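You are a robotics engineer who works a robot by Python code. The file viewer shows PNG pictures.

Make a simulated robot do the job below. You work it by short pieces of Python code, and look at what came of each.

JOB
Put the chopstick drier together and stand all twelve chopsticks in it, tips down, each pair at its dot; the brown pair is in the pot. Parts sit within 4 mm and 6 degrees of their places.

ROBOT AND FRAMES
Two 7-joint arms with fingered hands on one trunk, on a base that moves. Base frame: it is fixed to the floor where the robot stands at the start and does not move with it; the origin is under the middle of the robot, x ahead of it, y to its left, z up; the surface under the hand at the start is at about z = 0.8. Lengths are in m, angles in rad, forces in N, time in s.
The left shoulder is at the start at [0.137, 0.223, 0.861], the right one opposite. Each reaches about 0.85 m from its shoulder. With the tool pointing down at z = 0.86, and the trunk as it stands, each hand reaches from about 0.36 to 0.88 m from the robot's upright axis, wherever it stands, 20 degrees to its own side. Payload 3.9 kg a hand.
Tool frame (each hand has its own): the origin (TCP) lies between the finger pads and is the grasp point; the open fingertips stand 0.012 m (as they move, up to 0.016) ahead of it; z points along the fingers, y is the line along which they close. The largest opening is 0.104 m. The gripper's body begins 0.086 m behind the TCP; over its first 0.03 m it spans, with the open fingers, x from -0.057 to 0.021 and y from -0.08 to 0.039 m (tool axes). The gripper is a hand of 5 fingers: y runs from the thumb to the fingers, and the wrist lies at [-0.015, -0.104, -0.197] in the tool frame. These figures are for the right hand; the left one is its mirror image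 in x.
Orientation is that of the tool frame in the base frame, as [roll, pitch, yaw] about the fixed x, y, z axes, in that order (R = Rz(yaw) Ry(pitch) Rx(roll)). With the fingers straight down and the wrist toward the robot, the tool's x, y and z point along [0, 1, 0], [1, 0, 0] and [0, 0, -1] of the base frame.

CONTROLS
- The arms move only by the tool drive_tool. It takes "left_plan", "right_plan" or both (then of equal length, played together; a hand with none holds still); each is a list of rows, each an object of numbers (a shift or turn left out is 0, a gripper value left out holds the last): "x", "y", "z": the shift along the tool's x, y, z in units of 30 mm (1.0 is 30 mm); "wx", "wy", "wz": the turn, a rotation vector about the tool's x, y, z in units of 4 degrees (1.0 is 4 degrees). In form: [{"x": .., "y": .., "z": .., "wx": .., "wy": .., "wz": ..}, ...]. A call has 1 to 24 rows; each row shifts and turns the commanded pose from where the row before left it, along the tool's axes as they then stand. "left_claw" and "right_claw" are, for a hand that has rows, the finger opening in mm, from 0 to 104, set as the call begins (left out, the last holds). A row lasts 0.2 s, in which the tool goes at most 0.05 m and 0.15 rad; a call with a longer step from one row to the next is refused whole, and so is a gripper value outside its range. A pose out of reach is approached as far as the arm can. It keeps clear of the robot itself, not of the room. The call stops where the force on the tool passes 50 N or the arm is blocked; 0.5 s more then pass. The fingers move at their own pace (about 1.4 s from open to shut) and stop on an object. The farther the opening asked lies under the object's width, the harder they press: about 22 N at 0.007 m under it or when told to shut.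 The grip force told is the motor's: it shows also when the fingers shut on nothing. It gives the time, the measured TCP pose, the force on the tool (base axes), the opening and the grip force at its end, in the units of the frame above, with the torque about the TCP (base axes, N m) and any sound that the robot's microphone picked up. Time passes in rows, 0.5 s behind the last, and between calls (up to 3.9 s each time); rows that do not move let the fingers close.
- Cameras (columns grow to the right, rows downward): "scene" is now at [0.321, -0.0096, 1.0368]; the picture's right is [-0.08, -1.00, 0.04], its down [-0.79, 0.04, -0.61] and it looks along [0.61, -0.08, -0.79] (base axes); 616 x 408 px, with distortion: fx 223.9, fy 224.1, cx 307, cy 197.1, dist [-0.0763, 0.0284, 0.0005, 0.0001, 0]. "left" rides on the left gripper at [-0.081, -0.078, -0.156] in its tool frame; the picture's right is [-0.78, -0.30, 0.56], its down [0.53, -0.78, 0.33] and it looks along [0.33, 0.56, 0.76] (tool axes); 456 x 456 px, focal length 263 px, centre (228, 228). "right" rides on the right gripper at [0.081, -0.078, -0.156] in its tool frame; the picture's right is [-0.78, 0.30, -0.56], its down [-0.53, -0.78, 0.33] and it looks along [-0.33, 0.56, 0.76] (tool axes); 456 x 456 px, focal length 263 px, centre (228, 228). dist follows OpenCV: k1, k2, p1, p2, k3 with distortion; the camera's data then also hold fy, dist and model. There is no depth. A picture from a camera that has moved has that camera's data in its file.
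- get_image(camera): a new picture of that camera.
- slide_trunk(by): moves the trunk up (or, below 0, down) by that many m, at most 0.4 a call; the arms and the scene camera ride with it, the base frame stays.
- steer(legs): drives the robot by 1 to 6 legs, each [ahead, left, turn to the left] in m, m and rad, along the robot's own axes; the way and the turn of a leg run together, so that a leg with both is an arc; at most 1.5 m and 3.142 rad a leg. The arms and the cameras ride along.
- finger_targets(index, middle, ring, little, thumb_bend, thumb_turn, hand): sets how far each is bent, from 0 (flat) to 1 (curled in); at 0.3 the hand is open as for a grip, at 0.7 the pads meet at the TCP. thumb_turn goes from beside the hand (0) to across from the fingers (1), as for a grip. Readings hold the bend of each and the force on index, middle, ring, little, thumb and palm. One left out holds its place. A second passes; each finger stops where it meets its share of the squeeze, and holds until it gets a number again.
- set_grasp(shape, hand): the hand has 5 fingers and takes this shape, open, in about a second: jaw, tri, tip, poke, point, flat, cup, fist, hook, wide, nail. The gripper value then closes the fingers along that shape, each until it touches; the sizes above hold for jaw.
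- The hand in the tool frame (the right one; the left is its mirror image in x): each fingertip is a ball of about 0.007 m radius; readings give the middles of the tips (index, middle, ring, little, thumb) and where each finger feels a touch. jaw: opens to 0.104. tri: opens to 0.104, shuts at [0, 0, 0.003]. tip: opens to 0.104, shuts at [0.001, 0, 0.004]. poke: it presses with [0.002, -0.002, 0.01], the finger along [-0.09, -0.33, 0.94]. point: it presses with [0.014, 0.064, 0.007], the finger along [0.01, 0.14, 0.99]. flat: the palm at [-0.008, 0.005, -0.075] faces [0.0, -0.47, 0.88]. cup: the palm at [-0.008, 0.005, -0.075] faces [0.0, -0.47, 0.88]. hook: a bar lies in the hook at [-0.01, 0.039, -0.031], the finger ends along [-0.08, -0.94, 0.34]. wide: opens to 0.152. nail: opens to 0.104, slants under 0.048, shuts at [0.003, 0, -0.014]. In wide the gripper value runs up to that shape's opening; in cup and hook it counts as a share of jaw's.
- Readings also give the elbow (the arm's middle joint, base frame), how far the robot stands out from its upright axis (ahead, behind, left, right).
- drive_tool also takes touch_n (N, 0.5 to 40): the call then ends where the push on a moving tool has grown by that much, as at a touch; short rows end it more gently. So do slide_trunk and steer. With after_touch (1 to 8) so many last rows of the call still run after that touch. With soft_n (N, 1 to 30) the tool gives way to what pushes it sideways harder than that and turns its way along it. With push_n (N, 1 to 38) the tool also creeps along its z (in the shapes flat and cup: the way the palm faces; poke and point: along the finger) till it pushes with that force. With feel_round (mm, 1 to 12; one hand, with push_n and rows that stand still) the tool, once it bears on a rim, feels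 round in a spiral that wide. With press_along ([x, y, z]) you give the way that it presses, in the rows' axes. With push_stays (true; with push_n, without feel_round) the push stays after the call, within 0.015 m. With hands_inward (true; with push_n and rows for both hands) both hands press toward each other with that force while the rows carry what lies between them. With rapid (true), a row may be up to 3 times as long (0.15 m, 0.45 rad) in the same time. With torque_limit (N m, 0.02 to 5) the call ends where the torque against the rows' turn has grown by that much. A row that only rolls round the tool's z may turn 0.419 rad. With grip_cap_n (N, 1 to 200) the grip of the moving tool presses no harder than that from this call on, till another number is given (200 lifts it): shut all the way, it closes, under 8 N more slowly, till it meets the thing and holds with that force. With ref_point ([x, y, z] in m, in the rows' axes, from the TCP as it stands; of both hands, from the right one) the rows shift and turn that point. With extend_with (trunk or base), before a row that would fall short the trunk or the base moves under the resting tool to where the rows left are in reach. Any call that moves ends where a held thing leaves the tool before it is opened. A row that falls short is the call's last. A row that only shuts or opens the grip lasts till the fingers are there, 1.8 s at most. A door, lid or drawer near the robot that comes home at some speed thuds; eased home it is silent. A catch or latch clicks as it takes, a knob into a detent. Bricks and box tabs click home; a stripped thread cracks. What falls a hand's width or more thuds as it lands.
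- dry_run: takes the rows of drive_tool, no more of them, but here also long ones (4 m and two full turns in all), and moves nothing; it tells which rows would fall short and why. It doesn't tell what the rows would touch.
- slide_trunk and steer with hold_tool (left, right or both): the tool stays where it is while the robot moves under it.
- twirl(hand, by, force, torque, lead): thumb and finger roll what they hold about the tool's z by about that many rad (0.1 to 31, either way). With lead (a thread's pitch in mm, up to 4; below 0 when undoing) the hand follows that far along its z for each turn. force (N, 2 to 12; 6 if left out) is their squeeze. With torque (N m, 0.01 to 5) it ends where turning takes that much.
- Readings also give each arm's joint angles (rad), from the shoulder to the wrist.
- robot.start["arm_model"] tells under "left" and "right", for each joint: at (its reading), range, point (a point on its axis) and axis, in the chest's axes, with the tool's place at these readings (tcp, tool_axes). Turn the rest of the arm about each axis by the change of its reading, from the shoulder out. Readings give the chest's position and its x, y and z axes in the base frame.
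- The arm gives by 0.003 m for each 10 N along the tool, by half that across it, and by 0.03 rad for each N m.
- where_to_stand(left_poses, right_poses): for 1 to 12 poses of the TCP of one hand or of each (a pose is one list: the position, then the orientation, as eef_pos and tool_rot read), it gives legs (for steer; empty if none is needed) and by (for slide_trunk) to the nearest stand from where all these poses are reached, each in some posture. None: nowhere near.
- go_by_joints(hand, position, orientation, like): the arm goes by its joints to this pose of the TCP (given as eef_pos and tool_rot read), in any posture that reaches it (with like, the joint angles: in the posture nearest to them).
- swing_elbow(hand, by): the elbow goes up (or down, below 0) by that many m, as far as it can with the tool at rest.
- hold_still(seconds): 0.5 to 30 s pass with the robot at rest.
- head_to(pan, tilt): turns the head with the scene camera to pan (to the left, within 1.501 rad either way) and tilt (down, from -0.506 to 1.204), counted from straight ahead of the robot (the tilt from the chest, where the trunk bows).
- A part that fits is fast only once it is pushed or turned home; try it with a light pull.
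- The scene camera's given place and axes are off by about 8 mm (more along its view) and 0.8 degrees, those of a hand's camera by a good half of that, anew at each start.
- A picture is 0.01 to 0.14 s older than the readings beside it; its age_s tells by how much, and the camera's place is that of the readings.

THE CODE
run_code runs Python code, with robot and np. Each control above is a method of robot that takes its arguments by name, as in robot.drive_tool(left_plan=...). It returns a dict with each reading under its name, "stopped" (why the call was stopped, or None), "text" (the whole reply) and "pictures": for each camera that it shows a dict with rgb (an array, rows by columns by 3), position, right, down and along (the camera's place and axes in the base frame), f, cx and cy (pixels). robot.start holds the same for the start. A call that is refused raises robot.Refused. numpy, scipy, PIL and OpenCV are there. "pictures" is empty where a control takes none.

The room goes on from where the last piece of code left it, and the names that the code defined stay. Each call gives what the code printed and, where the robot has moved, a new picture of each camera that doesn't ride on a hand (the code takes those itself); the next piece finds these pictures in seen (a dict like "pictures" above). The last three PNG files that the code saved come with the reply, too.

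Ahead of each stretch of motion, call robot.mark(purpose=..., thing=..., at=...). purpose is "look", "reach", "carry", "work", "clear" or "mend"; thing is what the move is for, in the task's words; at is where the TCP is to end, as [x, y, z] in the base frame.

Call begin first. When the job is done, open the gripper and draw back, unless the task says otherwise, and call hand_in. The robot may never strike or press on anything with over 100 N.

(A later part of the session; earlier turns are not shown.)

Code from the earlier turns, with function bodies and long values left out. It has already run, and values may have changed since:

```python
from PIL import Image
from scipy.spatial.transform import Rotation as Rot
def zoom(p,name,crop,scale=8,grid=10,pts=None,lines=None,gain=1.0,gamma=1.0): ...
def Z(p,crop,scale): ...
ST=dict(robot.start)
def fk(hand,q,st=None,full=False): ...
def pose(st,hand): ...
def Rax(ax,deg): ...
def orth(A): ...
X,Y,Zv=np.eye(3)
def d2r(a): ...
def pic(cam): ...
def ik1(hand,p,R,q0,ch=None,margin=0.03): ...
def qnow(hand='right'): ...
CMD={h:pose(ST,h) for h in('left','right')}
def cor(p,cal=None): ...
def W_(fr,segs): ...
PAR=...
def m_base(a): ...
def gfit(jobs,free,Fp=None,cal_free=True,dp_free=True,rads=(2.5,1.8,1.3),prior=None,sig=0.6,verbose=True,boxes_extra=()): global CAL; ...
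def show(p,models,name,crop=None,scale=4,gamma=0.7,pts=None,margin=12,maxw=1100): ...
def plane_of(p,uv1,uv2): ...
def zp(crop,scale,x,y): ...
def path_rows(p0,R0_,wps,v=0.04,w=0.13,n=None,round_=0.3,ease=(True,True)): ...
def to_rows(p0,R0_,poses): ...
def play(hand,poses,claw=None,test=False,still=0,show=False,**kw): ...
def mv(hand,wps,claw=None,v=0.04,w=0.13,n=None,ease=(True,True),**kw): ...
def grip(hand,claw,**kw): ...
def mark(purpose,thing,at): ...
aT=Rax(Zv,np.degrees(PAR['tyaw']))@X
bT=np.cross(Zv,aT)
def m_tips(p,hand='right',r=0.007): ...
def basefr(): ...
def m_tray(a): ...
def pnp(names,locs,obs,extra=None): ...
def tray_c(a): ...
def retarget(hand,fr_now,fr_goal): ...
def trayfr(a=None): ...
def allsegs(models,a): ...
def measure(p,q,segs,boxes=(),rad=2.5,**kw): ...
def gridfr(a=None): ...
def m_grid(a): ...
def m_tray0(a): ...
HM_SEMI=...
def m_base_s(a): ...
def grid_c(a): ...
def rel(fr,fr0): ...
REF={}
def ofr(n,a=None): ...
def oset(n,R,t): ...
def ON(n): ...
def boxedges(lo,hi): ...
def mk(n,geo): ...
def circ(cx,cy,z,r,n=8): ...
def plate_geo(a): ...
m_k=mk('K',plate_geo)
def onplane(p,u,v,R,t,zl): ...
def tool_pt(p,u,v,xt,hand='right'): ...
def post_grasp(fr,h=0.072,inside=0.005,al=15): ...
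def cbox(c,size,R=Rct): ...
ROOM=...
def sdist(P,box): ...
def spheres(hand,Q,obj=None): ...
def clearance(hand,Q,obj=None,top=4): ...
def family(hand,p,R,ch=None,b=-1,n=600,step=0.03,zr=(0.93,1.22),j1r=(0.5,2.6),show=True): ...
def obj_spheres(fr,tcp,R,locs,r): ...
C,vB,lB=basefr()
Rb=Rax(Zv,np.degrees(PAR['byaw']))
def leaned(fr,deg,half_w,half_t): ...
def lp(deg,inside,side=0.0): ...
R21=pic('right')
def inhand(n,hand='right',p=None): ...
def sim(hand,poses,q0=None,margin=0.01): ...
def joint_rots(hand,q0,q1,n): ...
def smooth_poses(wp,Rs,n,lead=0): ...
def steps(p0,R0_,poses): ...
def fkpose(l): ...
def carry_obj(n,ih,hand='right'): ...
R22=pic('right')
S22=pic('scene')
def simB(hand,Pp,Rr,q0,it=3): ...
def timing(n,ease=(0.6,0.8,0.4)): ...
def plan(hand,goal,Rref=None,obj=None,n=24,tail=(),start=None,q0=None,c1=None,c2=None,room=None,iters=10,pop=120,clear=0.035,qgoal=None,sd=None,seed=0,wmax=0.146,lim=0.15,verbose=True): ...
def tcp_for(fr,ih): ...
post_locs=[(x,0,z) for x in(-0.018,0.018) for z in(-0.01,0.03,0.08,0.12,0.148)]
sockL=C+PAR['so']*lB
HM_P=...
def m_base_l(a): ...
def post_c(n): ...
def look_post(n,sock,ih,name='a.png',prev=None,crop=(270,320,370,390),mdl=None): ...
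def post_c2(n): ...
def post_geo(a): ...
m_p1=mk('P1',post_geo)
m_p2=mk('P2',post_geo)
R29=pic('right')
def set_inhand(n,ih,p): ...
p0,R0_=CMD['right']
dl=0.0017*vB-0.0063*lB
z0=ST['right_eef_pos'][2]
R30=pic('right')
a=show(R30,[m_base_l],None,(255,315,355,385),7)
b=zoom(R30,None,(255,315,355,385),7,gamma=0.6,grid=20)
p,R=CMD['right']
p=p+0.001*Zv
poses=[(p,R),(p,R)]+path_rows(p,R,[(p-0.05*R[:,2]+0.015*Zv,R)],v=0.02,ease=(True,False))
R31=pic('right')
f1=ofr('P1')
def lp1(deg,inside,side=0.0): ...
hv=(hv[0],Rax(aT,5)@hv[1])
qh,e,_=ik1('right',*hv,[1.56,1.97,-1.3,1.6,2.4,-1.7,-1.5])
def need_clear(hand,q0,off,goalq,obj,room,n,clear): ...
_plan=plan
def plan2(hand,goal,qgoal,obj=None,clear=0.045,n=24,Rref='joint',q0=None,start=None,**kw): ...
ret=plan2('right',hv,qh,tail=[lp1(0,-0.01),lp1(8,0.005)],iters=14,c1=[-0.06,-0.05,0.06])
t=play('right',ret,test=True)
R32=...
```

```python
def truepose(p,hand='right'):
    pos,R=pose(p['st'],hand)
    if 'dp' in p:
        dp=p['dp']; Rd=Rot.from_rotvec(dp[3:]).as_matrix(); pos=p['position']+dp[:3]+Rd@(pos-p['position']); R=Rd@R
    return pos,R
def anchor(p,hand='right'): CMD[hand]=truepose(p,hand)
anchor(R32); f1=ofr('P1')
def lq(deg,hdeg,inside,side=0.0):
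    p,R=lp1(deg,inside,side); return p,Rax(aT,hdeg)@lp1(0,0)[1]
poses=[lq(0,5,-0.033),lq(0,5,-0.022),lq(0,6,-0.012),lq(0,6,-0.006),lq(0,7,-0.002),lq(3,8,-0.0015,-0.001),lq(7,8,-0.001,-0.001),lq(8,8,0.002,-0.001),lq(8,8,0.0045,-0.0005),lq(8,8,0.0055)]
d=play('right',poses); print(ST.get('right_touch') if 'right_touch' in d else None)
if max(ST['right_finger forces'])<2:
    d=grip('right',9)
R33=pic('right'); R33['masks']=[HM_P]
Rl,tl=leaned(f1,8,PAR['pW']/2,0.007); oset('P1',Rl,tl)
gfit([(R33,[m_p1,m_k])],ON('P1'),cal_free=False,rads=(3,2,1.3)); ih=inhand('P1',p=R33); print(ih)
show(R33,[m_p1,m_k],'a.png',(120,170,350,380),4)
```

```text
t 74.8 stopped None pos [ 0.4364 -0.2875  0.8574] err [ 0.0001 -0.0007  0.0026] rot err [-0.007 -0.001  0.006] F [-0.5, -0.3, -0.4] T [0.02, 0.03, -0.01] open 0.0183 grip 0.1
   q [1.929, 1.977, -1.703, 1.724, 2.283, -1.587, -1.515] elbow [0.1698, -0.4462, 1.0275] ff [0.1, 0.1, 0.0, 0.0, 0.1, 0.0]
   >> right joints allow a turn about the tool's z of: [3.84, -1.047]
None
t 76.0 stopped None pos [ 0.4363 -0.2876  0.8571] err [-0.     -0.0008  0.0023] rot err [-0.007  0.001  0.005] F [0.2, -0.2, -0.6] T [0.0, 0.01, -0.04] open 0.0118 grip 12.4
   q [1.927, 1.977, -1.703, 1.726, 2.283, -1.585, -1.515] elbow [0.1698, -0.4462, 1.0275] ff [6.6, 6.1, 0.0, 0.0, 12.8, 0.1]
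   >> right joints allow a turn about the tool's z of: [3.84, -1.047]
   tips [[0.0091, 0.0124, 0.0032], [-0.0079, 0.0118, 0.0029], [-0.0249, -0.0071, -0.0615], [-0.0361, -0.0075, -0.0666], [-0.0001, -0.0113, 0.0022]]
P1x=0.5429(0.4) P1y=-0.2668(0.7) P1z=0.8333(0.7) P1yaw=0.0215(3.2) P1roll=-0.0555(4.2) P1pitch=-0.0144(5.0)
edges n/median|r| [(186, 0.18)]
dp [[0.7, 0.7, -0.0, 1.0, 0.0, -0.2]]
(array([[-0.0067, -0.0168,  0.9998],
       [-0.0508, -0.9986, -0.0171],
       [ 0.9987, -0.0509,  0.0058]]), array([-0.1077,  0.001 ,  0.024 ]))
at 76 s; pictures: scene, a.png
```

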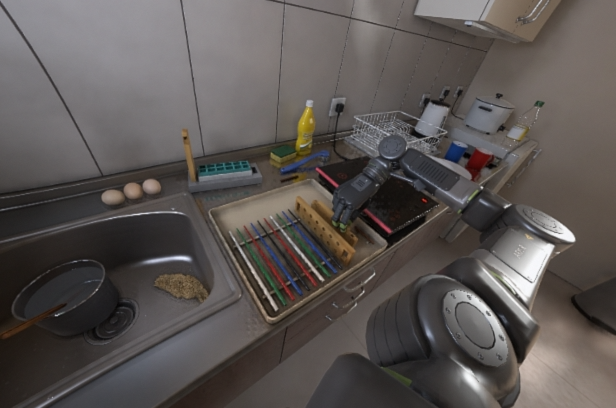

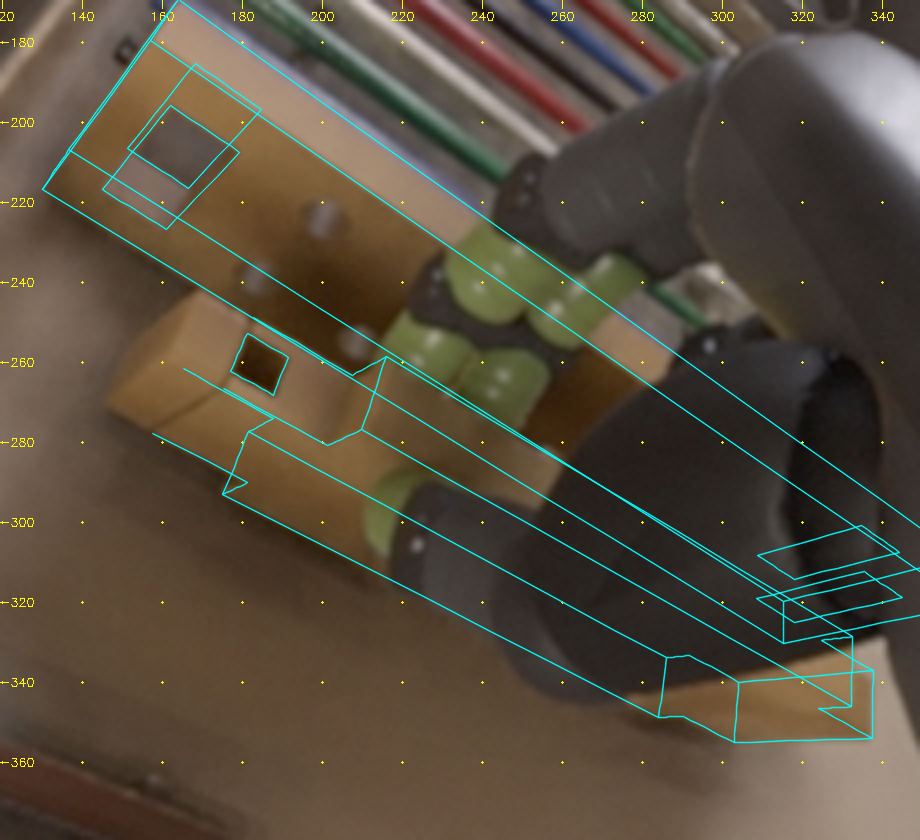

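```python
sockR=C-PAR['so']*lB
p0,R0_=CMD['right']
mark('carry','second post of the chopstick drier',sockR+0.108*Zv-0.023*vB)
d=mv('right',[(p0+0.068*Zv-0.006*bT,R0_)],v=0.018); print(ST['right_fingertips'])
R34=pic('right'); R34['masks']=[HM_P]; S34=pic('scene'); set_inhand('P1',ih,R34)
gfit([(R34,[m_p1]),(S34,[m_p1])],ON('P1'),cal_free=False,rads=(4,2.5,1.5,1.3)); ih=inhand('P1',p=R34); print(ih)
show(R34,[m_p1],'a.png',(130,220,360,380),4)
post_sp=[list(ih[0]@np.array(l)+ih[1])+[0.011] for l in post_locs]
ROOM['parts']=cbox([0.468,-0.238,0.833],[0.235,0.014,0.056])
goal=tcp_for((Rb,sockR+0.058*Zv-0.006*vB),ih)
tail=[tcp_for((Rb,sockR+z*Zv),ih) for z in(0.045,0.025,0.0)]
car=plan2('right',goal,[1.9,0.95,-2.15,1.6,0.2,-1.75,-2.68],post_sp,tail=tail,iters=16,clear=0.04)
t=play('right',car,test=True)
```

```text
t 77.7 stopped None pos [ 0.4371 -0.2924  0.9247] err [-0.0001  0.0003  0.0019] rot err [-0.007 -0.001  0.006] F [-0.4, 0.0, 0.5] T [0.05, 0.01, 0.02] open 0.0107 grip 9.5
   q [1.955, 1.95, -1.503, 1.696, 2.32, -1.752, -1.367] elbow [0.1771, -0.4463, 1.0262] ff [3.6, 4.6, 0.0, 0.0, 6.5, 0.0]
   >> right joints allow a turn about the tool's z of: [4.887, -0.524]
[[0.0091, 0.0122, 0.0036], [-0.0092, 0.0111, 0.0021], [-0.0252, -0.0044, -0.0661], [-0.0368, -0.0066, -0.07], [-0.0001, -0.0113, 0.0022]]
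P1x=0.5453(1.4) P1y=-0.2706(1.1) P1z=0.9002(1.1) P1yaw=0.0006(6.1) P1roll=0.0178(9.1) P1pitch=-0.0184(8.0)
edges n/median|r| [(22, 0.41), (30, 0.3)]
dp [[0.2, 0.1, 0.1, 0.1, -0.1, 0.0], [-0.2, -0.1, -0.1, 0.1, 0.3, -0.4]]
(array([[-0.0273, -0.0193,  0.9994],
       [-0.036 , -0.9991, -0.0203],
       [ 0.999 , -0.0365,  0.0266]]), array([-0.1101,  0.0021,  0.0251]))
cost 0.82 {'err': 0.0, 'margin': 0.149, 'dp': 0.039, 'dw': 0.146, 'dq': 0.124, 'length': 0.413, 'turn': 3.168, 'clear': 0.009} q end [ 1.89  0.88 -2.2   1.57  0.22 -1.8  -2.59] x [ 0.33 -0.01 -0.02 -0.02 -0.02  0.07  0.12 -0.09  0.14  0.04]
   tcp [[0.46, -0.29, 0.92], [0.6, -0.28, 0.93], [0.68, -0.26, 0.96], [0.73, -0.22, 0.99], [0.75, -0.19, 1.01], [0.76, -0.16, 1.01]] elbow z [1.03 1.06 1.07 1.09 1.1  1.1  1.1  1.1  1.09] [(0.012, 'drier', 'obj5', 23), (0.034, 'parts', 'obj5', 0), (0.04, 'counter', 'obj9', 1)]
24 rows: every row is in reach
at 78 s; pictures: scene, a.png
```

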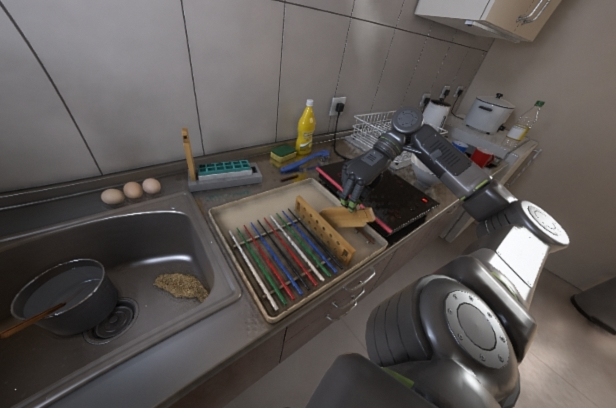

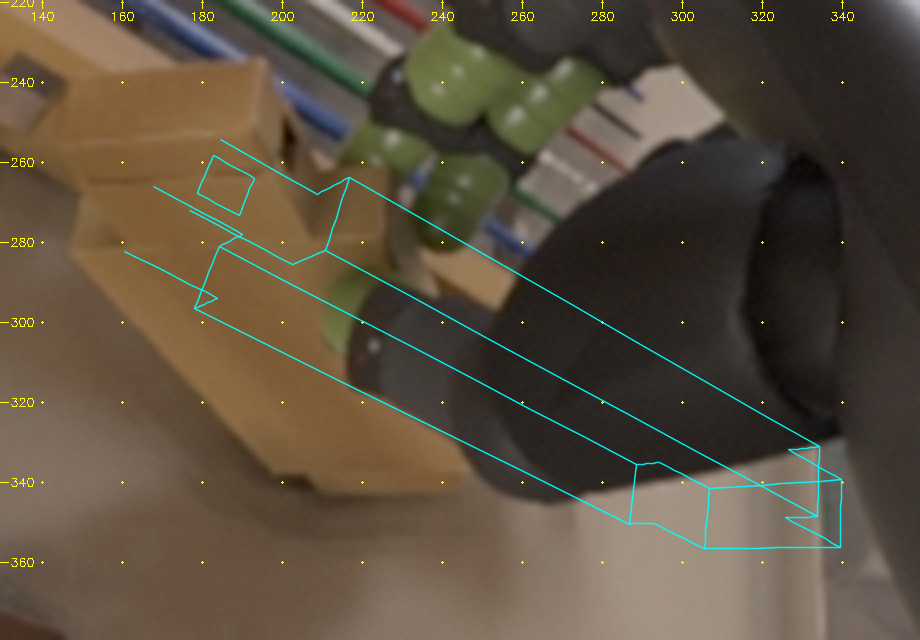

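```python
z34=Z(R34,(130,220),4)
Rn,tn=ofr('P1'); pt=pose(ST,'right')[0]; dR=Rax(bT,35); oset('P1',dR@Rn,pt+dR@(tn-pt))
def post_c3(n):
    def f(a):
        w,t,H=a['pW']/2,a['pT']/2,a['pH']; lw,uw=a['plW']/2,a['puW']/2; lb=-a['plH']; zc=H+a['phz']+a['phH']/2
        return W_(ofr(n,a),[(w,t,H),(w,t,0),(lw,t,lb),(-lw,t,lb),(-w,t,H),(-w,-t,H),(uw,t,zc)])
    return f
pnp(ON('P1'),post_c3('P1'),[(0,z34(72,252)),(1,z34(275,474)),(2,z34(320,494)),(3,z34(464,492)),(4,z34(386,236)),(5,z34(385,170)),(6,z34(82,183))])
gfit([(R34,[m_p1]),(S34,[m_p1])],ON('P1'),cal_free=False,rads=(2,1.5)); ihx=inhand('P1',p=R34); print(ihx)
Rn,tn=ofr('P1'); print('axis',Rn[:,2],'corners z',W_((Rn,tn),[(0.027,0,0),(0.019,0,-0.0176)]))
print('tips in post',[(ihx[0].T@(np.array(t)-ihx[1])).round(4) for t in np.array(ST['right_fingertips'])[[0,1,4]]],ST['right_touch'])
show(R34,[m_p1],'a.png',(130,220,300,360),5)
```

```text
{'P1x': 0.4971, 'P1y': -0.276, 'P1z': 0.8308, 'P1yaw': 0.1944, 'P1roll': -0.1598, 'P1pitch': 0.134} res [ 0.1 -0.   0.1 -0.1  0.3 -0.2 -0.5  0.6 -0.9  0.9  0.8 -1.7  0.2  0.6]
P1x=0.4958(1.0) P1y=-0.2765(1.0) P1z=0.8318(1.1) P1yaw=0.1977(3.6) P1roll=-0.1574(4.6) P1pitch=0.1373(2.8)
edges n/median|r| [(95, 0.19), (44, 0.28)]
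dp [[0.2, 0.3, -0.1, 0.1, -0.6, -0.2], [-0.2, -0.3, 0.1, -0.5, 0.6, -0.3]]
(array([[ 0.6582, -0.1642,  0.7347],
       [-0.2422, -0.9702,  0.0002],
       [ 0.7128, -0.1781, -0.6784]]), array([-0.0601, -0.0055,  0.093 ]))
axis [-0.7138 -0.1972  0.672 ] corners z [[ 0.4788 -0.283   0.8118]
 [ 0.4964 -0.2776  0.8059]]
tips in post [array([-0.0225, -0.0126,  0.1115]), array([-0.0353, -0.0083,  0.099 ]), array([-0.0239,  0.0119,  0.1057])] [[0.0071, 0.0063, 0.0025], [-0.0064, 0.0088, 0.0076], None, None, [0.0009, -0.0063, 0.0038]]
at 78 s; pictures: a.png
```

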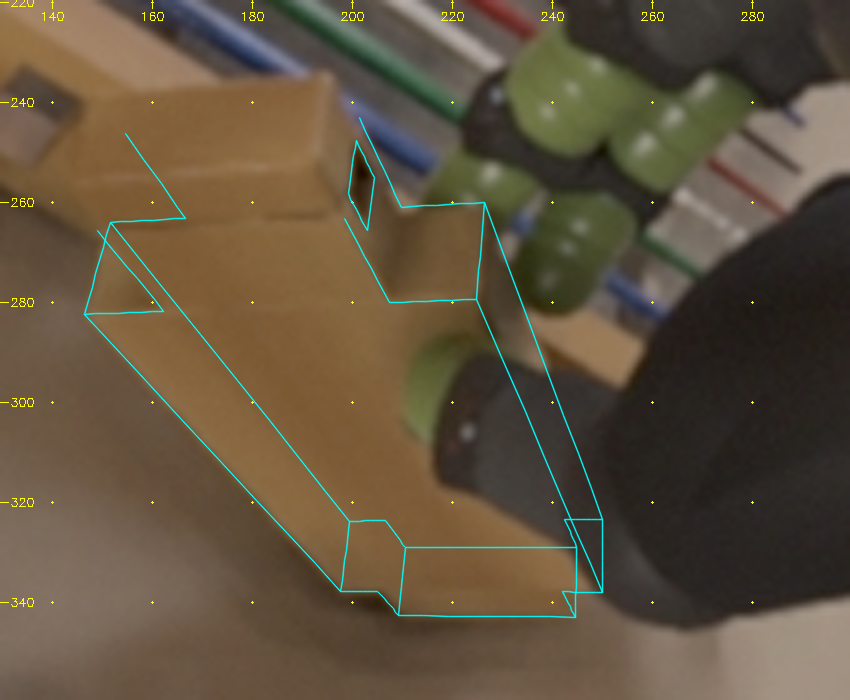

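```python
anchor(R34)
Rn,tn=ofr('P1'); ff=(f1[0],f1[1]-0.02*bT-0.005*aT)
gl=ihx[0].T@(-ihx[1])   # grip point in post coords
zfloor=f1[1][2]-PAR['pW']/2
low=np.array([(0.0273,y,z) for y in(-.007,.007) for z in(0,0.1244)]+[(0.0193,y,-0.0176) for y in(-.007,.007)])
poses=[]; g0=Rn@gl+tn; g1=ff[0]@gl+ff[1]; rv=Rot.from_matrix(ff[0]@Rn.T).as_rotvec()
for u in timing(11,(0.5,0.6,0.3)):
    Ru=Rot.from_rotvec(rv*u).as_matrix()@Rn; gu=g0+u*(g1-g0); tu=gu-Ru@gl
    tu[2]+=zfloor-(low@Ru.T+tu)[:,2].min()
    poses.append(tcp_for((Ru,tu),ihx))
poses[-1]=(poses[-1][0]-0.0005*Zv,poses[-1][1])
Q,er=sim('right',poses); print(Q[-1].round(2),er.max(),clearance('right',Q),poses[-1][0],poses[-1][1][:,2],steps(*CMD['right'],poses))
t=play('right',poses,test=True)
```

```text
[ 2.26  2.47 -1.8   1.93  2.26 -1.32 -1.99] 4.654855728701893e-16 [(0.019, 'counter', 'hand0', 10), (0.024, 'parts', 'hand1', 10), (0.038, 'cooker', 'hand5', 10), (0.299, 'drier', 'hand3', 0)] [ 0.4342 -0.3017  0.8601] [ 0.6463  0.2725 -0.7128] (np.float64(0.007995488322149026), np.float64(0.08022967852236766))
11 rows: every row is in reach
at 78 s; pictures: scene
```

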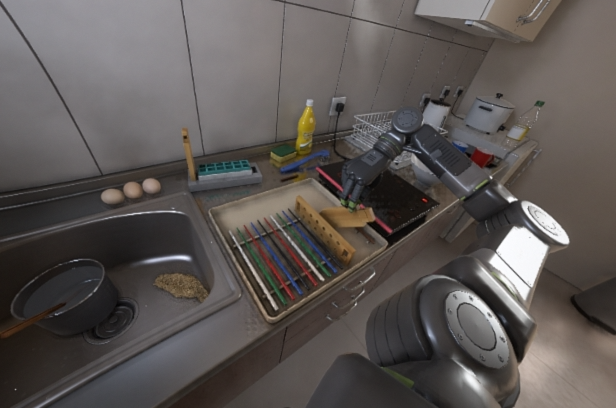

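```python
mark('mend','second post of the chopstick drier',poses[-1][0])
d=play('right',poses); print(ST['right_fingertips'])
R35=pic('right'); R35['masks']=[HM_P]; S35=pic('scene'); set_inhand('P1',ihx,R35)
gfit([(R35,[m_p1,m_k]),(S35,[m_p1,m_k])],ON('P1'),cal_free=False,rads=(4,2.5,1.5)); print(rel(ofr('P1'),ff))
show(R35,[m_p1,m_k],'a.png',(120,200,320,370),5); show(S35,[m_p1,m_k],'b.png',maxw=700)
```

```text
t 80.5 stopped None pos [ 0.4347 -0.302   0.8603] err [ 0.0005 -0.0003  0.0002] rot err [ 0.005  0.    -0.   ] F [0.4, -0.2, -0.8] T [-0.03, -0.03, 0.01] open 0.0102 grip 3.2
   q [2.281, 2.475, -1.813, 1.929, 2.253, -1.339, -1.991] elbow [0.0387, -0.4045, 0.9205] ff [2.1, 2.0, 0.0, 0.0, 3.5, 0.1]
   >> right joints allow a turn about the tool's z of: [0.698, -1.92]
[[0.0091, 0.0122, 0.0036], [-0.0091, 0.0118, 0.0041], [-0.0249, -0.0059, -0.0612], [-0.036, -0.0073, -0.0664], [-0.0007, -0.012, 0.0034]]
P1x=0.5410(0.7) P1y=-0.2839(0.5) P1z=0.8364(0.5) P1yaw=0.0235(3.9) P1roll=-0.0097(5.9) P1pitch=-0.0242(4.1)
edges n/median|r| [(185, 0.35), (139, 0.18)]
dp [[0.8, 1.0, 0.3, 1.4, -1.2, 1.1], [-0.1, -0.2, 0.1, -1.0, 0.4, -0.1]]
(array([-0.0039, -0.0011, -0.001 ]), array([-1.3179,  1.3415,  0.4316]))
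at 80 s; pictures: scene, a.png, b.png
```

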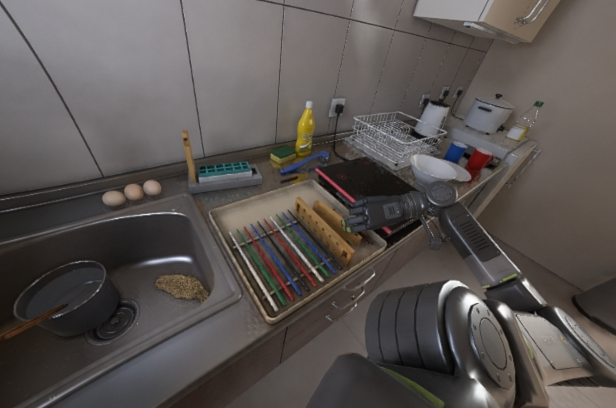

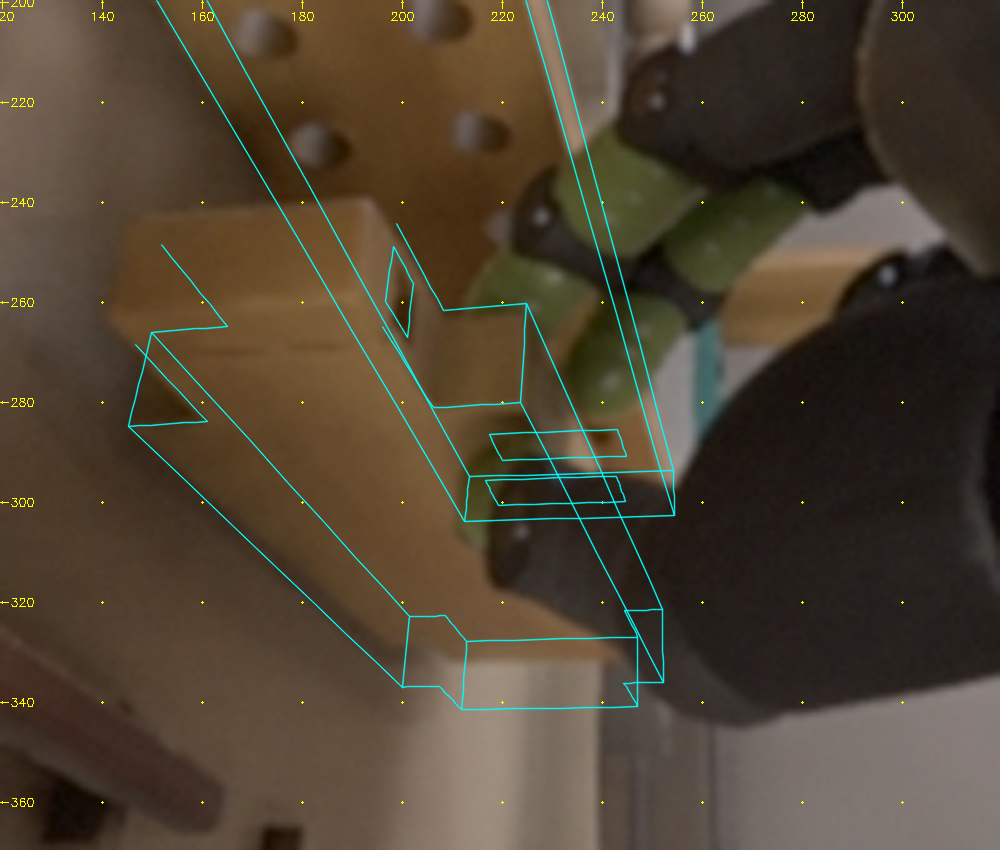

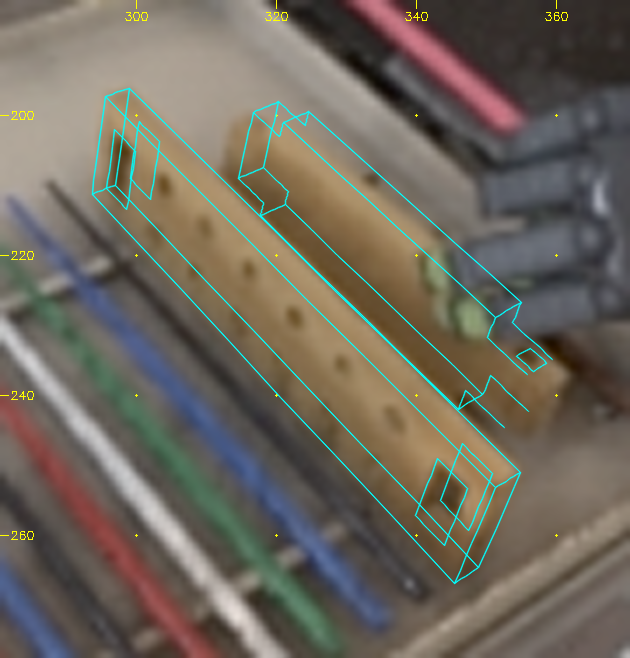

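```python
z35=Z(R35,(120,200),5)
oset('P1',*ff)
pnp(['P1x','P1y','P1yaw'],post_c3('P1'),[(0,z35(124,428)),(2,z35(445,661)),(3,z35(627,661))])
gfit([(R35,[m_p1,m_k]),(S35,[m_p1,m_k])],['P1x','P1y','P1yaw'],cal_free=False,rads=(2.5,1.5)); f1=ofr('P1'); print(rel(f1,ff),(f1[1]-0.108*(-f1[0][:,2])*-1-ofr('K')[1])@bT)
show(R35,[m_p1],'a.png',(120,220,280,350),5)
```

```text
{'P1x': 0.5406, 'P1y': -0.275, 'P1yaw': 0.0938} res [ 0.1  0.   0.5  0.1 -1.6 -0.1]
P1x=0.5417(0.4) P1y=-0.2742(0.4) P1yaw=0.0903(2.3)
edges n/median|r| [(204, 0.28), (131, 0.16)]
dp [[1.0, 1.3, -0.3, 3.7, -2.2, 1.2], [-0.2, -0.2, 0.2, -0.7, 0.2, -0.3]]
(array([ 0.    , -0.0106, -0.0031]), array([-5.1735,  0.    ,  0.    ])) -0.036444751091922994
at 80 s; pictures: a.png
```

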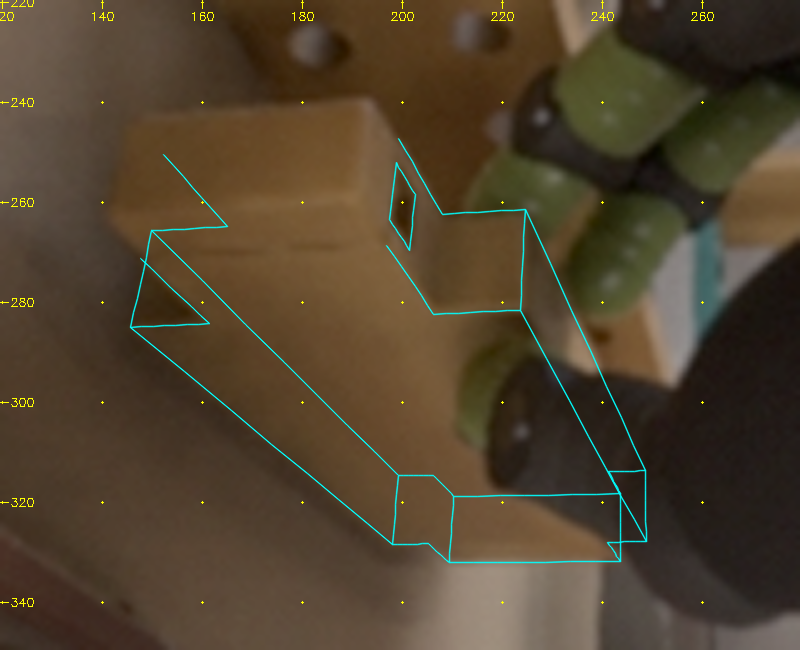

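```python
anchor(R35)
gp,gR=post_grasp(f1,h=0.106,inside=0.007,al=0)
p0,R0_=CMD['right']
mark('mend','second post of the chopstick drier',gp)
poses=[(p0,R0_)]+path_rows(p0,R0_,[(gp,gR)],w=0.14,v=0.01)
d=play('right',poses,claw=24)
R36=pic('right'); R36['masks']=[HM_SEMI]
gfit([(R36,[m_p1,m_k])],['P1x','P1y','P1yaw'],cal_free=False,rads=(3,2,1.5)); print(inhand('P1',p=R36))
show(R36,[m_p1],'a.png',(130,220,360,380),4)
```

```text
t 83.4 stopped None pos [ 0.4381 -0.3007  0.8516] err [-0.0004 -0.0021 -0.0011] rot err [-0.003  0.005 -0.004] F [0.3, 1.2, -0.1] T [-0.01, -0.02, 0.0] open 0.0245 grip 0.0
   q [1.939, 1.951, -1.682, 1.754, 2.154, -1.642, -1.515] elbow [0.1761, -0.4468, 1.0278] ff [0.0, 0.0, 0.1, 0.0, 0.1, 0.0]
   >> right joints allow a turn about the tool's z of: [3.84, -0.873]
P1x=0.5419(0.2) P1y=-0.2745(0.4) P1yaw=0.0926(2.3)
edges n/median|r| [(168, 0.22)]
dp [[-0.5, 0.7, -2.4, 1.6, 2.0, 0.3]]
(array([[-0.0076, -0.006 ,  1.    ],
       [-0.0004, -1.    , -0.006 ],
       [ 1.    , -0.0004,  0.0076]]), array([-0.1078,  0.0009,  0.0159]))
at 83 s; pictures: scene, a.png
```

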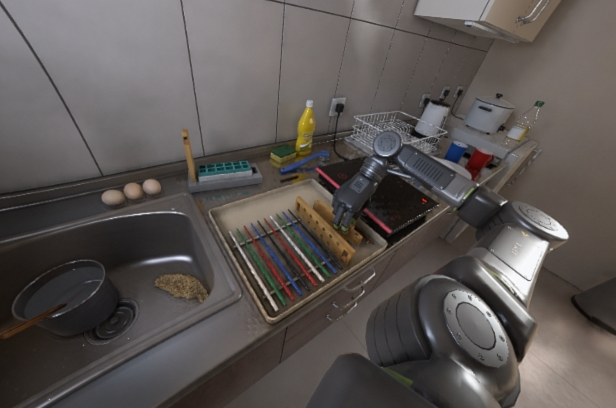

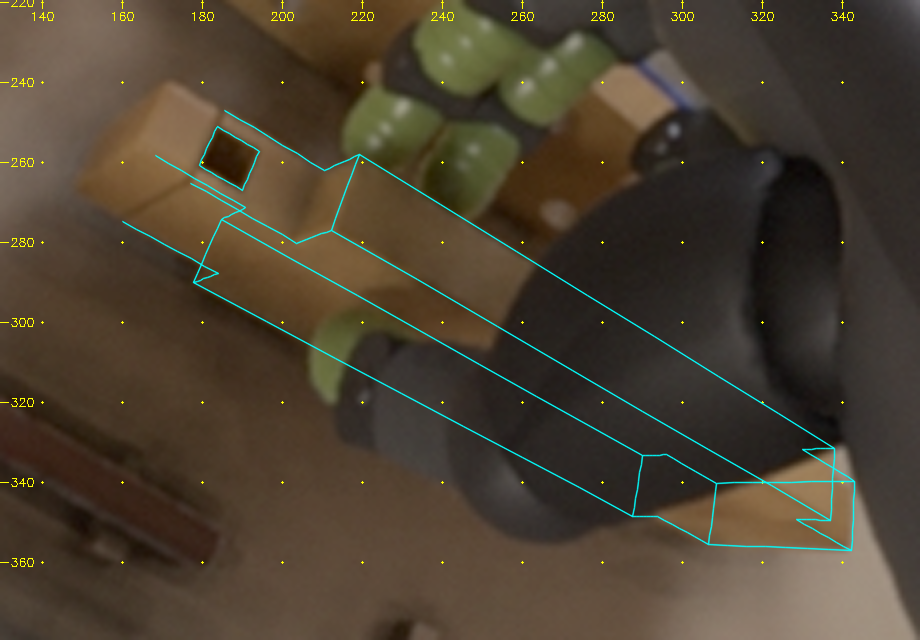

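```python
ih=inhand('P1',p=R36)
d=grip('right',0)
p0,R0_=CMD['right']
mark('carry','second post of the chopstick drier',sockR+0.108*Zv-0.017*vB)
d=mv('right',[(p0+0.066*Zv,R0_)],v=0.018); print(ST['right_fingertips'])
R37=pic('right'); R37['masks']=[HM_P]; S37=pic('scene'); set_inhand('P1',ih,R37)
gfit([(R37,[m_p1]),(S37,[m_p1])],ON('P1'),cal_free=False,rads=(5,3,1.5,1.3)); ih=inhand('P1',p=R37); print(ih)
show(R37,[m_p1],'a.png',(130,220,360,380),4)
post_sp=[list(ih[0]@np.array(l)+ih[1])+[0.011] for l in post_locs]
goal=tcp_for((Rb,sockR+0.058*Zv-0.006*vB),ih)
tail=[tcp_for((Rb,sockR+z*Zv),ih) for z in(0.045,0.025,0.0)]
car=plan2('right',goal,[1.9,0.95,-2.15,1.6,0.2,-1.75,-2.68],post_sp,tail=tail,iters=16,clear=0.04)
t=play('right',car,test=True)
```

```text
t 84.6 stopped None pos [ 0.4382 -0.301   0.8515] err [-0.0003 -0.0024 -0.0012] rot err [-0.004  0.003 -0.006] F [0.5, -0.5, 0.1] T [0.03, 0.02, -0.01] open 0.0104 grip 22.3
   q [1.941, 1.953, -1.682, 1.754, 2.152, -1.642, -1.515] elbow [0.1769, -0.4446, 1.028] ff [8.4, 6.1, 0.1, 0.0, 14.6, 0.1]
   >> right joints allow a turn about the tool's z of: [3.84, -0.873]
   tips [[0.0091, 0.0108, 0.0045], [-0.009, 0.011, 0.003], [-0.0246, -0.0069, -0.0585], [-0.0361, -0.0077, -0.0638], [0.0001, -0.013, 0.0032]]
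t 86.2 stopped None pos [ 0.4391 -0.3007  0.9196] err [ 0.0006 -0.0021  0.0009] rot err [-0.004  0.003 -0.006] F [-0.8, 1.0, -0.6] T [-0.02, 0.0, 0.03] open 0.009 grip 22.0
   q [2.007, 1.913, -1.529, 1.731, 2.189, -1.813, -1.375] elbow [0.1913, -0.4429, 1.0294] ff [11.4, 9.5, 0.1, 0.0, 21.0, 0.0]
   >> right joints allow a turn about the tool's z of: [4.712, -0.524]
[[0.0075, 0.0099, 0.004], [-0.009, 0.011, 0.003], [-0.0253, -0.0053, -0.0652], [-0.0368, -0.0049, -0.0712], [0.0002, -0.0113, 0.0024]]
P1x=0.5419(1.0) P1y=-0.2744(1.0) P1z=0.8983(1.0) P1yaw=0.0065(2.5) P1roll=-0.0557(3.9) P1pitch=0.0079(4.5)
edges n/median|r| [(101, 0.16), (49, 0.16)]
dp [[0.0, 0.1, 0.0, 0.2, -0.1, -0.0], [-0.0, -0.1, -0.0, -0.2, 0.1, -0.1]]
(array([[ 0.0123, -0.0132,  0.9998],
       [-0.0531, -0.9985, -0.0125],
       [ 0.9985, -0.053 , -0.013 ]]), array([-0.1061,  0.0025,  0.0209]))
cost 0.78 {'err': 0.0, 'margin': 0.151, 'dp': 0.032, 'dw': 0.146, 'dq': 0.113, 'length': 0.402, 'turn': 3.063, 'clear': 0.009} q end [ 1.84  0.87 -2.14  1.52  0.23 -1.77 -2.64] x [ 0.26 -0.    0.02 -0.05 -0.02  0.07  0.16 -0.18  0.15 -0.01]
   tcp [[0.46, -0.3, 0.92], [0.57, -0.29, 0.94], [0.65, -0.26, 0.97], [0.7, -0.22, 1.0], [0.74, -0.19, 1.01], [0.76, -0.16, 1.01]] elbow z [1.03 1.05 1.07 1.08 1.09 1.1  1.1  1.09 1.08] [(0.011, 'drier', 'obj5', 23), (0.037, 'parts', 'obj5', 0), (0.041, 'counter', 'obj5', 23)]
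24 rows: every row is in reach
at 86 s; pictures: scene, a.png
```

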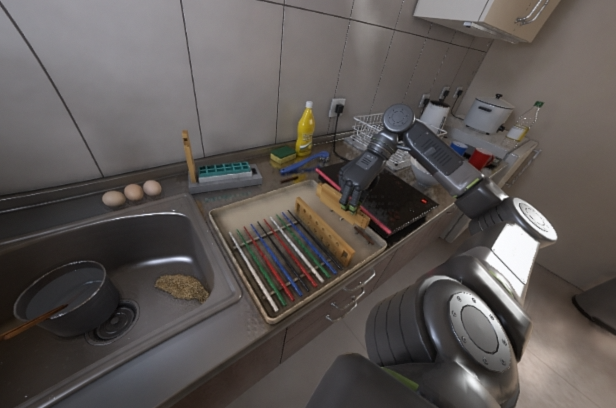

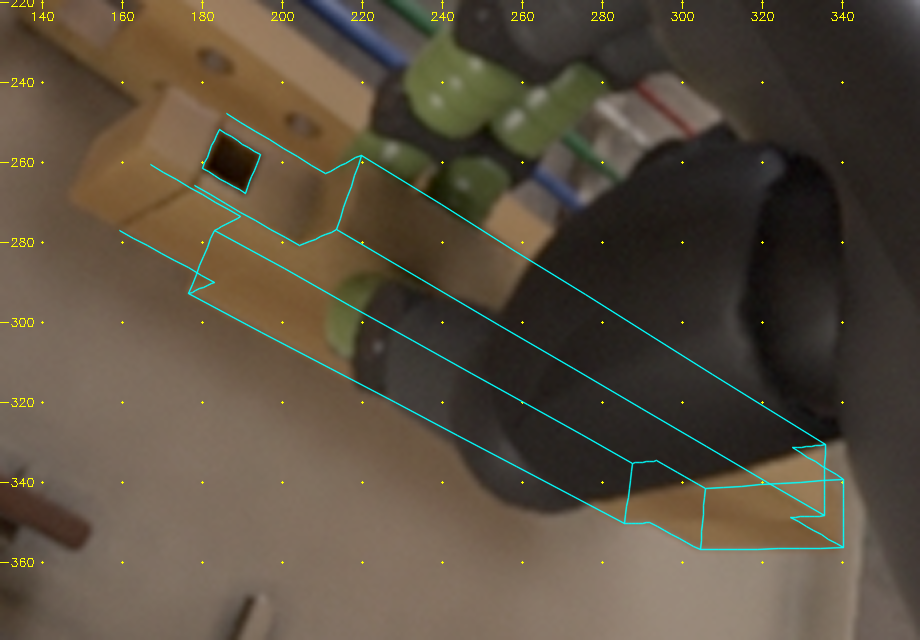

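```python
d=play('right',car); print(ST['right_fingertips'])
R38=pic('right'); R38['masks']=[HM_P]; S38=pic('scene'); set_inhand('P1',ih,R38)
def m_base_r(a):
    s,b=m_base(a); return s[[0,1,2,3]+list(range(8,16))],[]
m_base_r.pol=[-1,-1,-1,-1]+[1]*8
gfit([(R38,[m_p1,m_base_r,m_grid,m_tray])],ON('P1'),cal_free=False,rads=(5,3,1.8,1.3)); ih=inhand('P1',p=R38); print(ih,rel(ofr('P1'),(Rb,sockR)))
show(R38,[m_p1,m_base_r,m_grid],'a.png',(135,225,420,456),4)
```

```text
t 92.2 stopped None pos [ 0.7757 -0.1591  0.9906] err [-0.0004 -0.0035 -0.0013] rot err [-0.006  0.004 -0.002] F [0.7, 0.5, -0.5] T [-0.01, 0.01, -0.02] open 0.009 grip 21.9
   q [1.958, 0.929, -2.108, 1.613, 0.232, -1.812, -2.768] elbow [0.434, -0.2644, 1.0876] ff [10.9, 10.1, 0.1, 0.1, 21.1, 0.0]
   >> right joints allow a turn about the tool's z of: [2.793, -0.524]
[[0.0075, 0.0099, 0.004], [-0.009, 0.011, 0.003], [-0.0253, -0.0053, -0.0652], [-0.0368, -0.0049, -0.0712], [-0.0014, -0.0116, 0.0019]]
P1x=0.7865(0.7) P1y=-0.1586(0.4) P1z=0.8884(0.8) P1yaw=0.0085(6.0) P1roll=-0.0253(3.6) P1pitch=-0.0202(5.6)
edges n/median|r| [(269, 0.25)]
dp [[0.4, -0.3, -0.5, 1.2, 1.5, -0.1]]
(array([[ 0.036 , -0.0379,  0.9986],
       [-0.0618, -0.9975, -0.0356],
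       [ 0.9974, -0.0604, -0.0382]]), array([-0.1012, -0.0014,  0.0121])) (array([-0.0148,  0.    ,  0.0608]), array([-1.7191, -1.0989,  0.3669]))
at 92 s; pictures: scene, a.png
```

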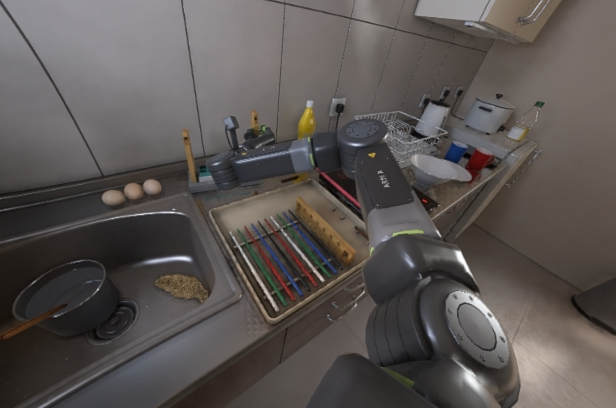

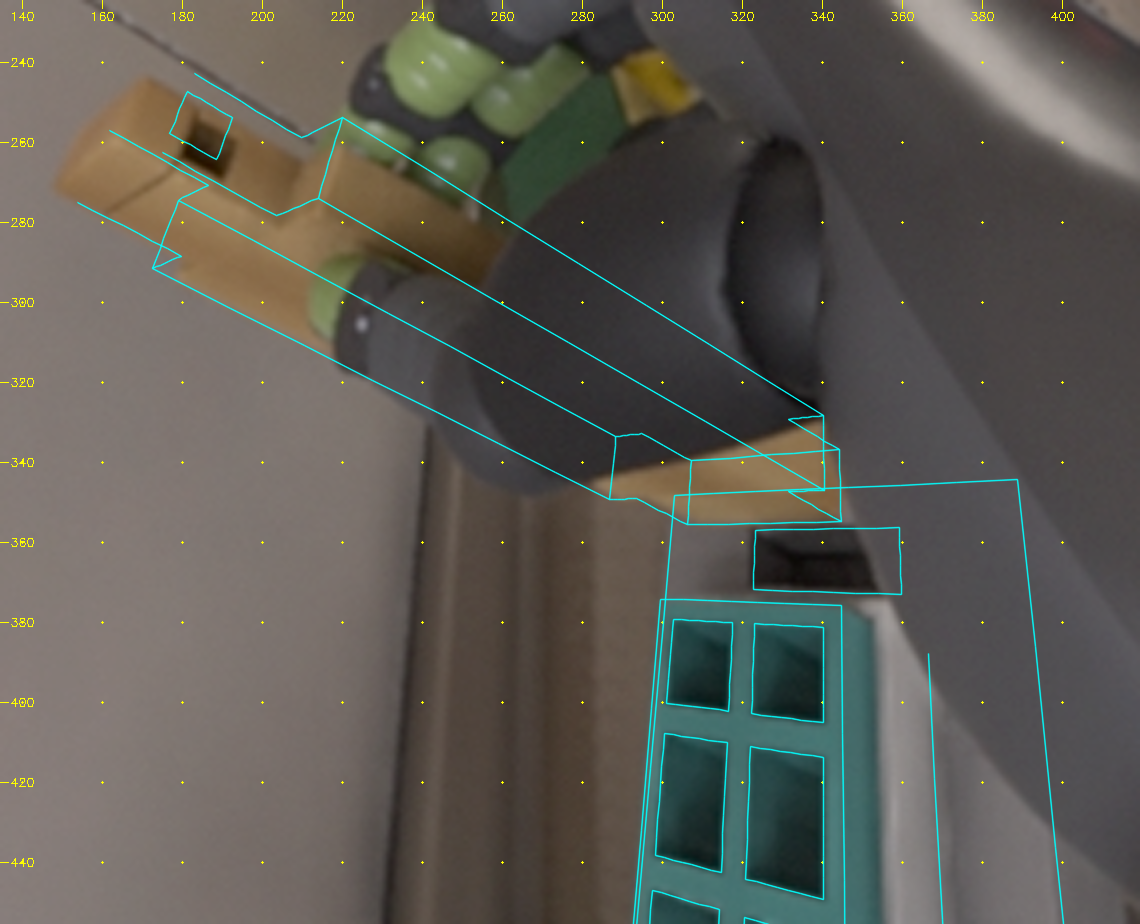

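```python
ih37=None
set_inhand('P1',(np.array([[0.0123,-0.0132,0.9998],[-0.0531,-0.9985,-0.0125],[0.9985,-0.053,-0.013]]),np.array([-0.1061,0.0025,0.0209])),R38)
REF['P1']=orth(REF['P1']); Rn,tn=ofr('P1'); GL=Rn.T@(truepose(R38)[0]-tn); print(GL)
def grip_prior(n,p,GL,s=0.0008):
    def f(a,P=None):
        Rn,tn=ofr(n,a); return list((Rn.T@(truepose(p)[0]-tn)-GL)/s)
    return f
z38=Z(R38,(135,225),4)
pnp(ON('P1'),post_c2('P1'),[(0,z38(342,142)),(1,z38(177,272)),(2,z38(840,521)),(3,z38(688,523)),(4,z38(208,146))],extra=grip_prior('P1',R38,GL,0.002))
gfit([(R38,[m_p1,m_base_r,m_grid,m_tray])],ON('P1'),cal_free=False,rads=(2,1.5,1.3),prior=grip_prior('P1',R38,GL)); ih=inhand('P1',p=R38); print(ih,rel(ofr('P1'),(Rb,sockR)))
show(R38,[m_p1,m_base_r],'a.png',(135,225,375,385),4)
```

```text
[-0.0194  0.0022  0.1064]
{'P1x': 0.7925, 'P1y': -0.1624, 'P1z': 0.8806, 'P1yaw': -0.0327, 'P1roll': -0.0107, 'P1pitch': 0.0211} res [-0.4 -0.8 -0.6  0.2 -1.1  0.4  1.3 -0.5  0.7  0. ]
P1x=0.7905(0.4) P1y=-0.1619(0.2) P1z=0.8813(0.4) P1yaw=-0.0014(4.6) P1roll=-0.0055(2.5) P1pitch=0.0401(4.2)
edges n/median|r| [(281, 0.23)]
dp [[-0.2, -0.3, 0.4, 2.2, 1.5, -0.2]]
(array([[-0.027 , -0.023 ,  0.9994],
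       [-0.0513, -0.9984, -0.0244],
       [ 0.9983, -0.052 ,  0.0258]]), array([-0.109 ,  0.0014,  0.0173])) (array([-0.0106, -0.0029,  0.0537]), array([-0.8169,  2.5335, -0.1702]))
at 92 s; pictures: a.png
```

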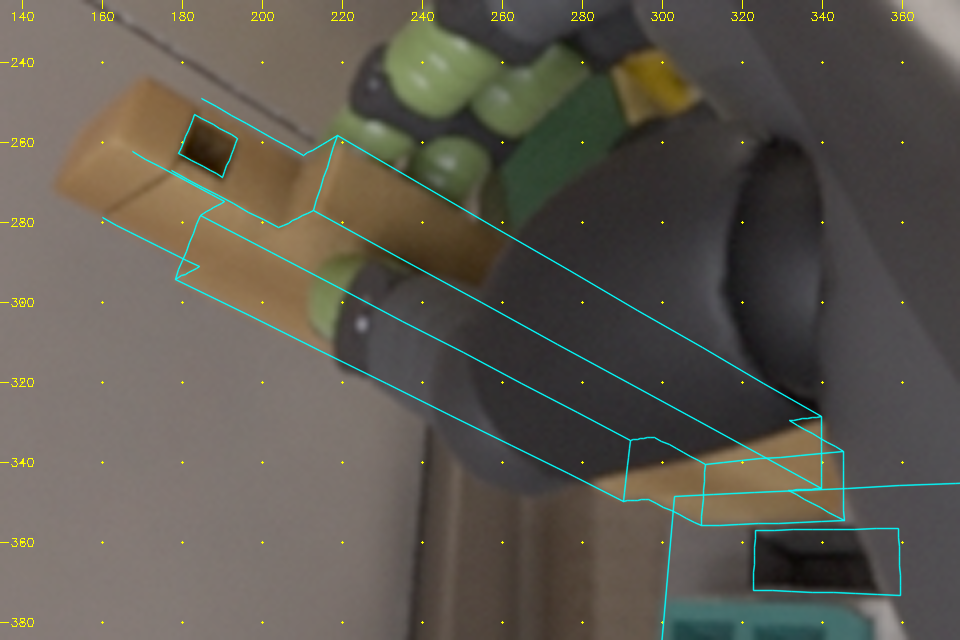

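```python
import inspect
print(rel(ofr('P1'),(Rb,sockR)))
g=retarget('right',ofr('P1'),(Rb,sockR+0.024*Zv-0.001*lB))
print(g[0],CMD['right'][0]); print(np.degrees(Rot.from_matrix(CMD['right'][1].T@g[1]).as_rotvec()))
mv('right',[g],v=0.012,test=True)
print(ih, GL)
show(R38,[m_p1,m_base_r,m_tray],'a.png')
```

```text
(array([-0.0106, -0.0029,  0.0537]), array([-0.8169,  2.5335, -0.1702]))
[ 0.7818 -0.1557  0.9615] [ 0.7761 -0.1556  0.9919]
[0.2136 2.4842 0.9476]
5 rows: every row is in reach
(array([[-0.027 , -0.023 ,  0.9994],
       [-0.0513, -0.9984, -0.0244],
       [ 0.9983, -0.052 ,  0.0258]]), array([-0.109 ,  0.0014,  0.0173])) [-0.0194  0.0022  0.1064]
at 92 s; pictures: scene, a.png
```

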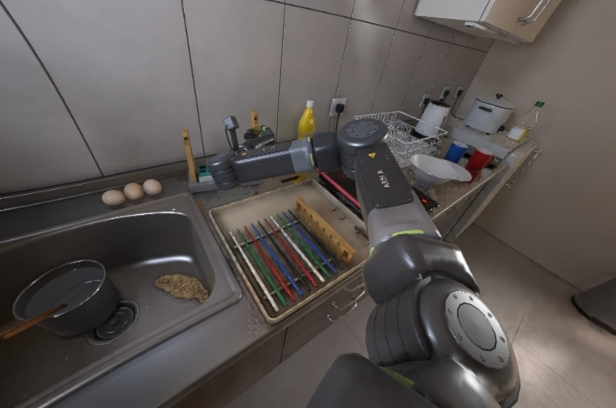

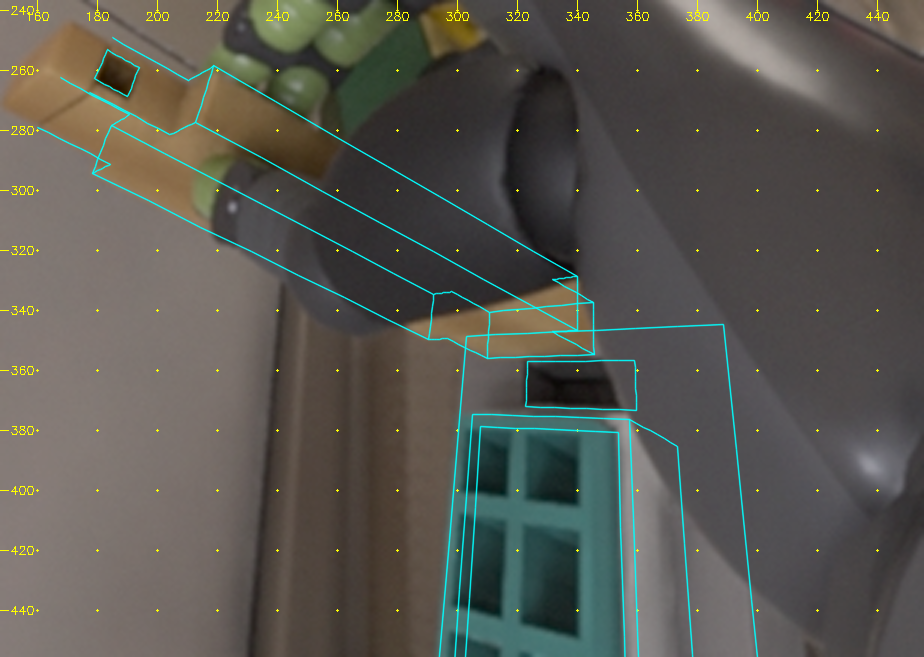

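```python
mv('right',[g],v=0.012)
R39=pic('right'); R39['masks']=[HM_P]
set_inhand('P1',ih,R39)
gfit([(R39,[m_p1,m_base_r,m_tray,m_grid])],ON('P1'),cal_free=False,prior=grip_prior('P1',R39,GL))
fr=ofr('P1'); print(rel(fr,(Rb,sockR)))
tip=fr[1]-PAR['plH']*fr[0][:,2]; print('tip',Rb.T@(tip-sockR))
show(R39,[m_p1,m_base_r,m_tray],'a.png');
zoom(cor(R39),'b.png',(280,310,380,390),10,grid=0,gamma=0.7);
```

```text
t 93.5 stopped None pos [ 0.7812 -0.1573  0.9587] err [-0.0006 -0.0016 -0.0028] rot err [-0.009  0.008 -0.007] F [0.0, -0.1, -0.9] T [-0.01, 0.02, -0.02] open 0.009 grip 21.9
   q [1.871, 0.895, -2.112, 1.548, 0.197, -1.796, -2.667] elbow [0.4381, -0.2542, 1.069] ff [11.0, 10.1, 0.0, 0.0, 21.2, 0.0]
   >> right joints allow a turn about the tool's z of: [2.618, -0.698]
P1x=0.8011(0.4) P1y=-0.1576(0.2) P1z=0.8504(0.4) P1yaw=-0.0026(5.2) P1roll=0.0249(2.7) P1pitch=0.0074(4.2)
edges n/median|r| [(278, 0.24)]
dp [[1.2, 0.7, -0.8, 0.8, 0.6, 0.3]]
(array([-0.0004,  0.0022,  0.0229]), array([ 1.0948,  0.6568, -0.4458]))
tip [-0.0006  0.0026  0.0053]
at 94 s; pictures: scene, a.png, b.png
```

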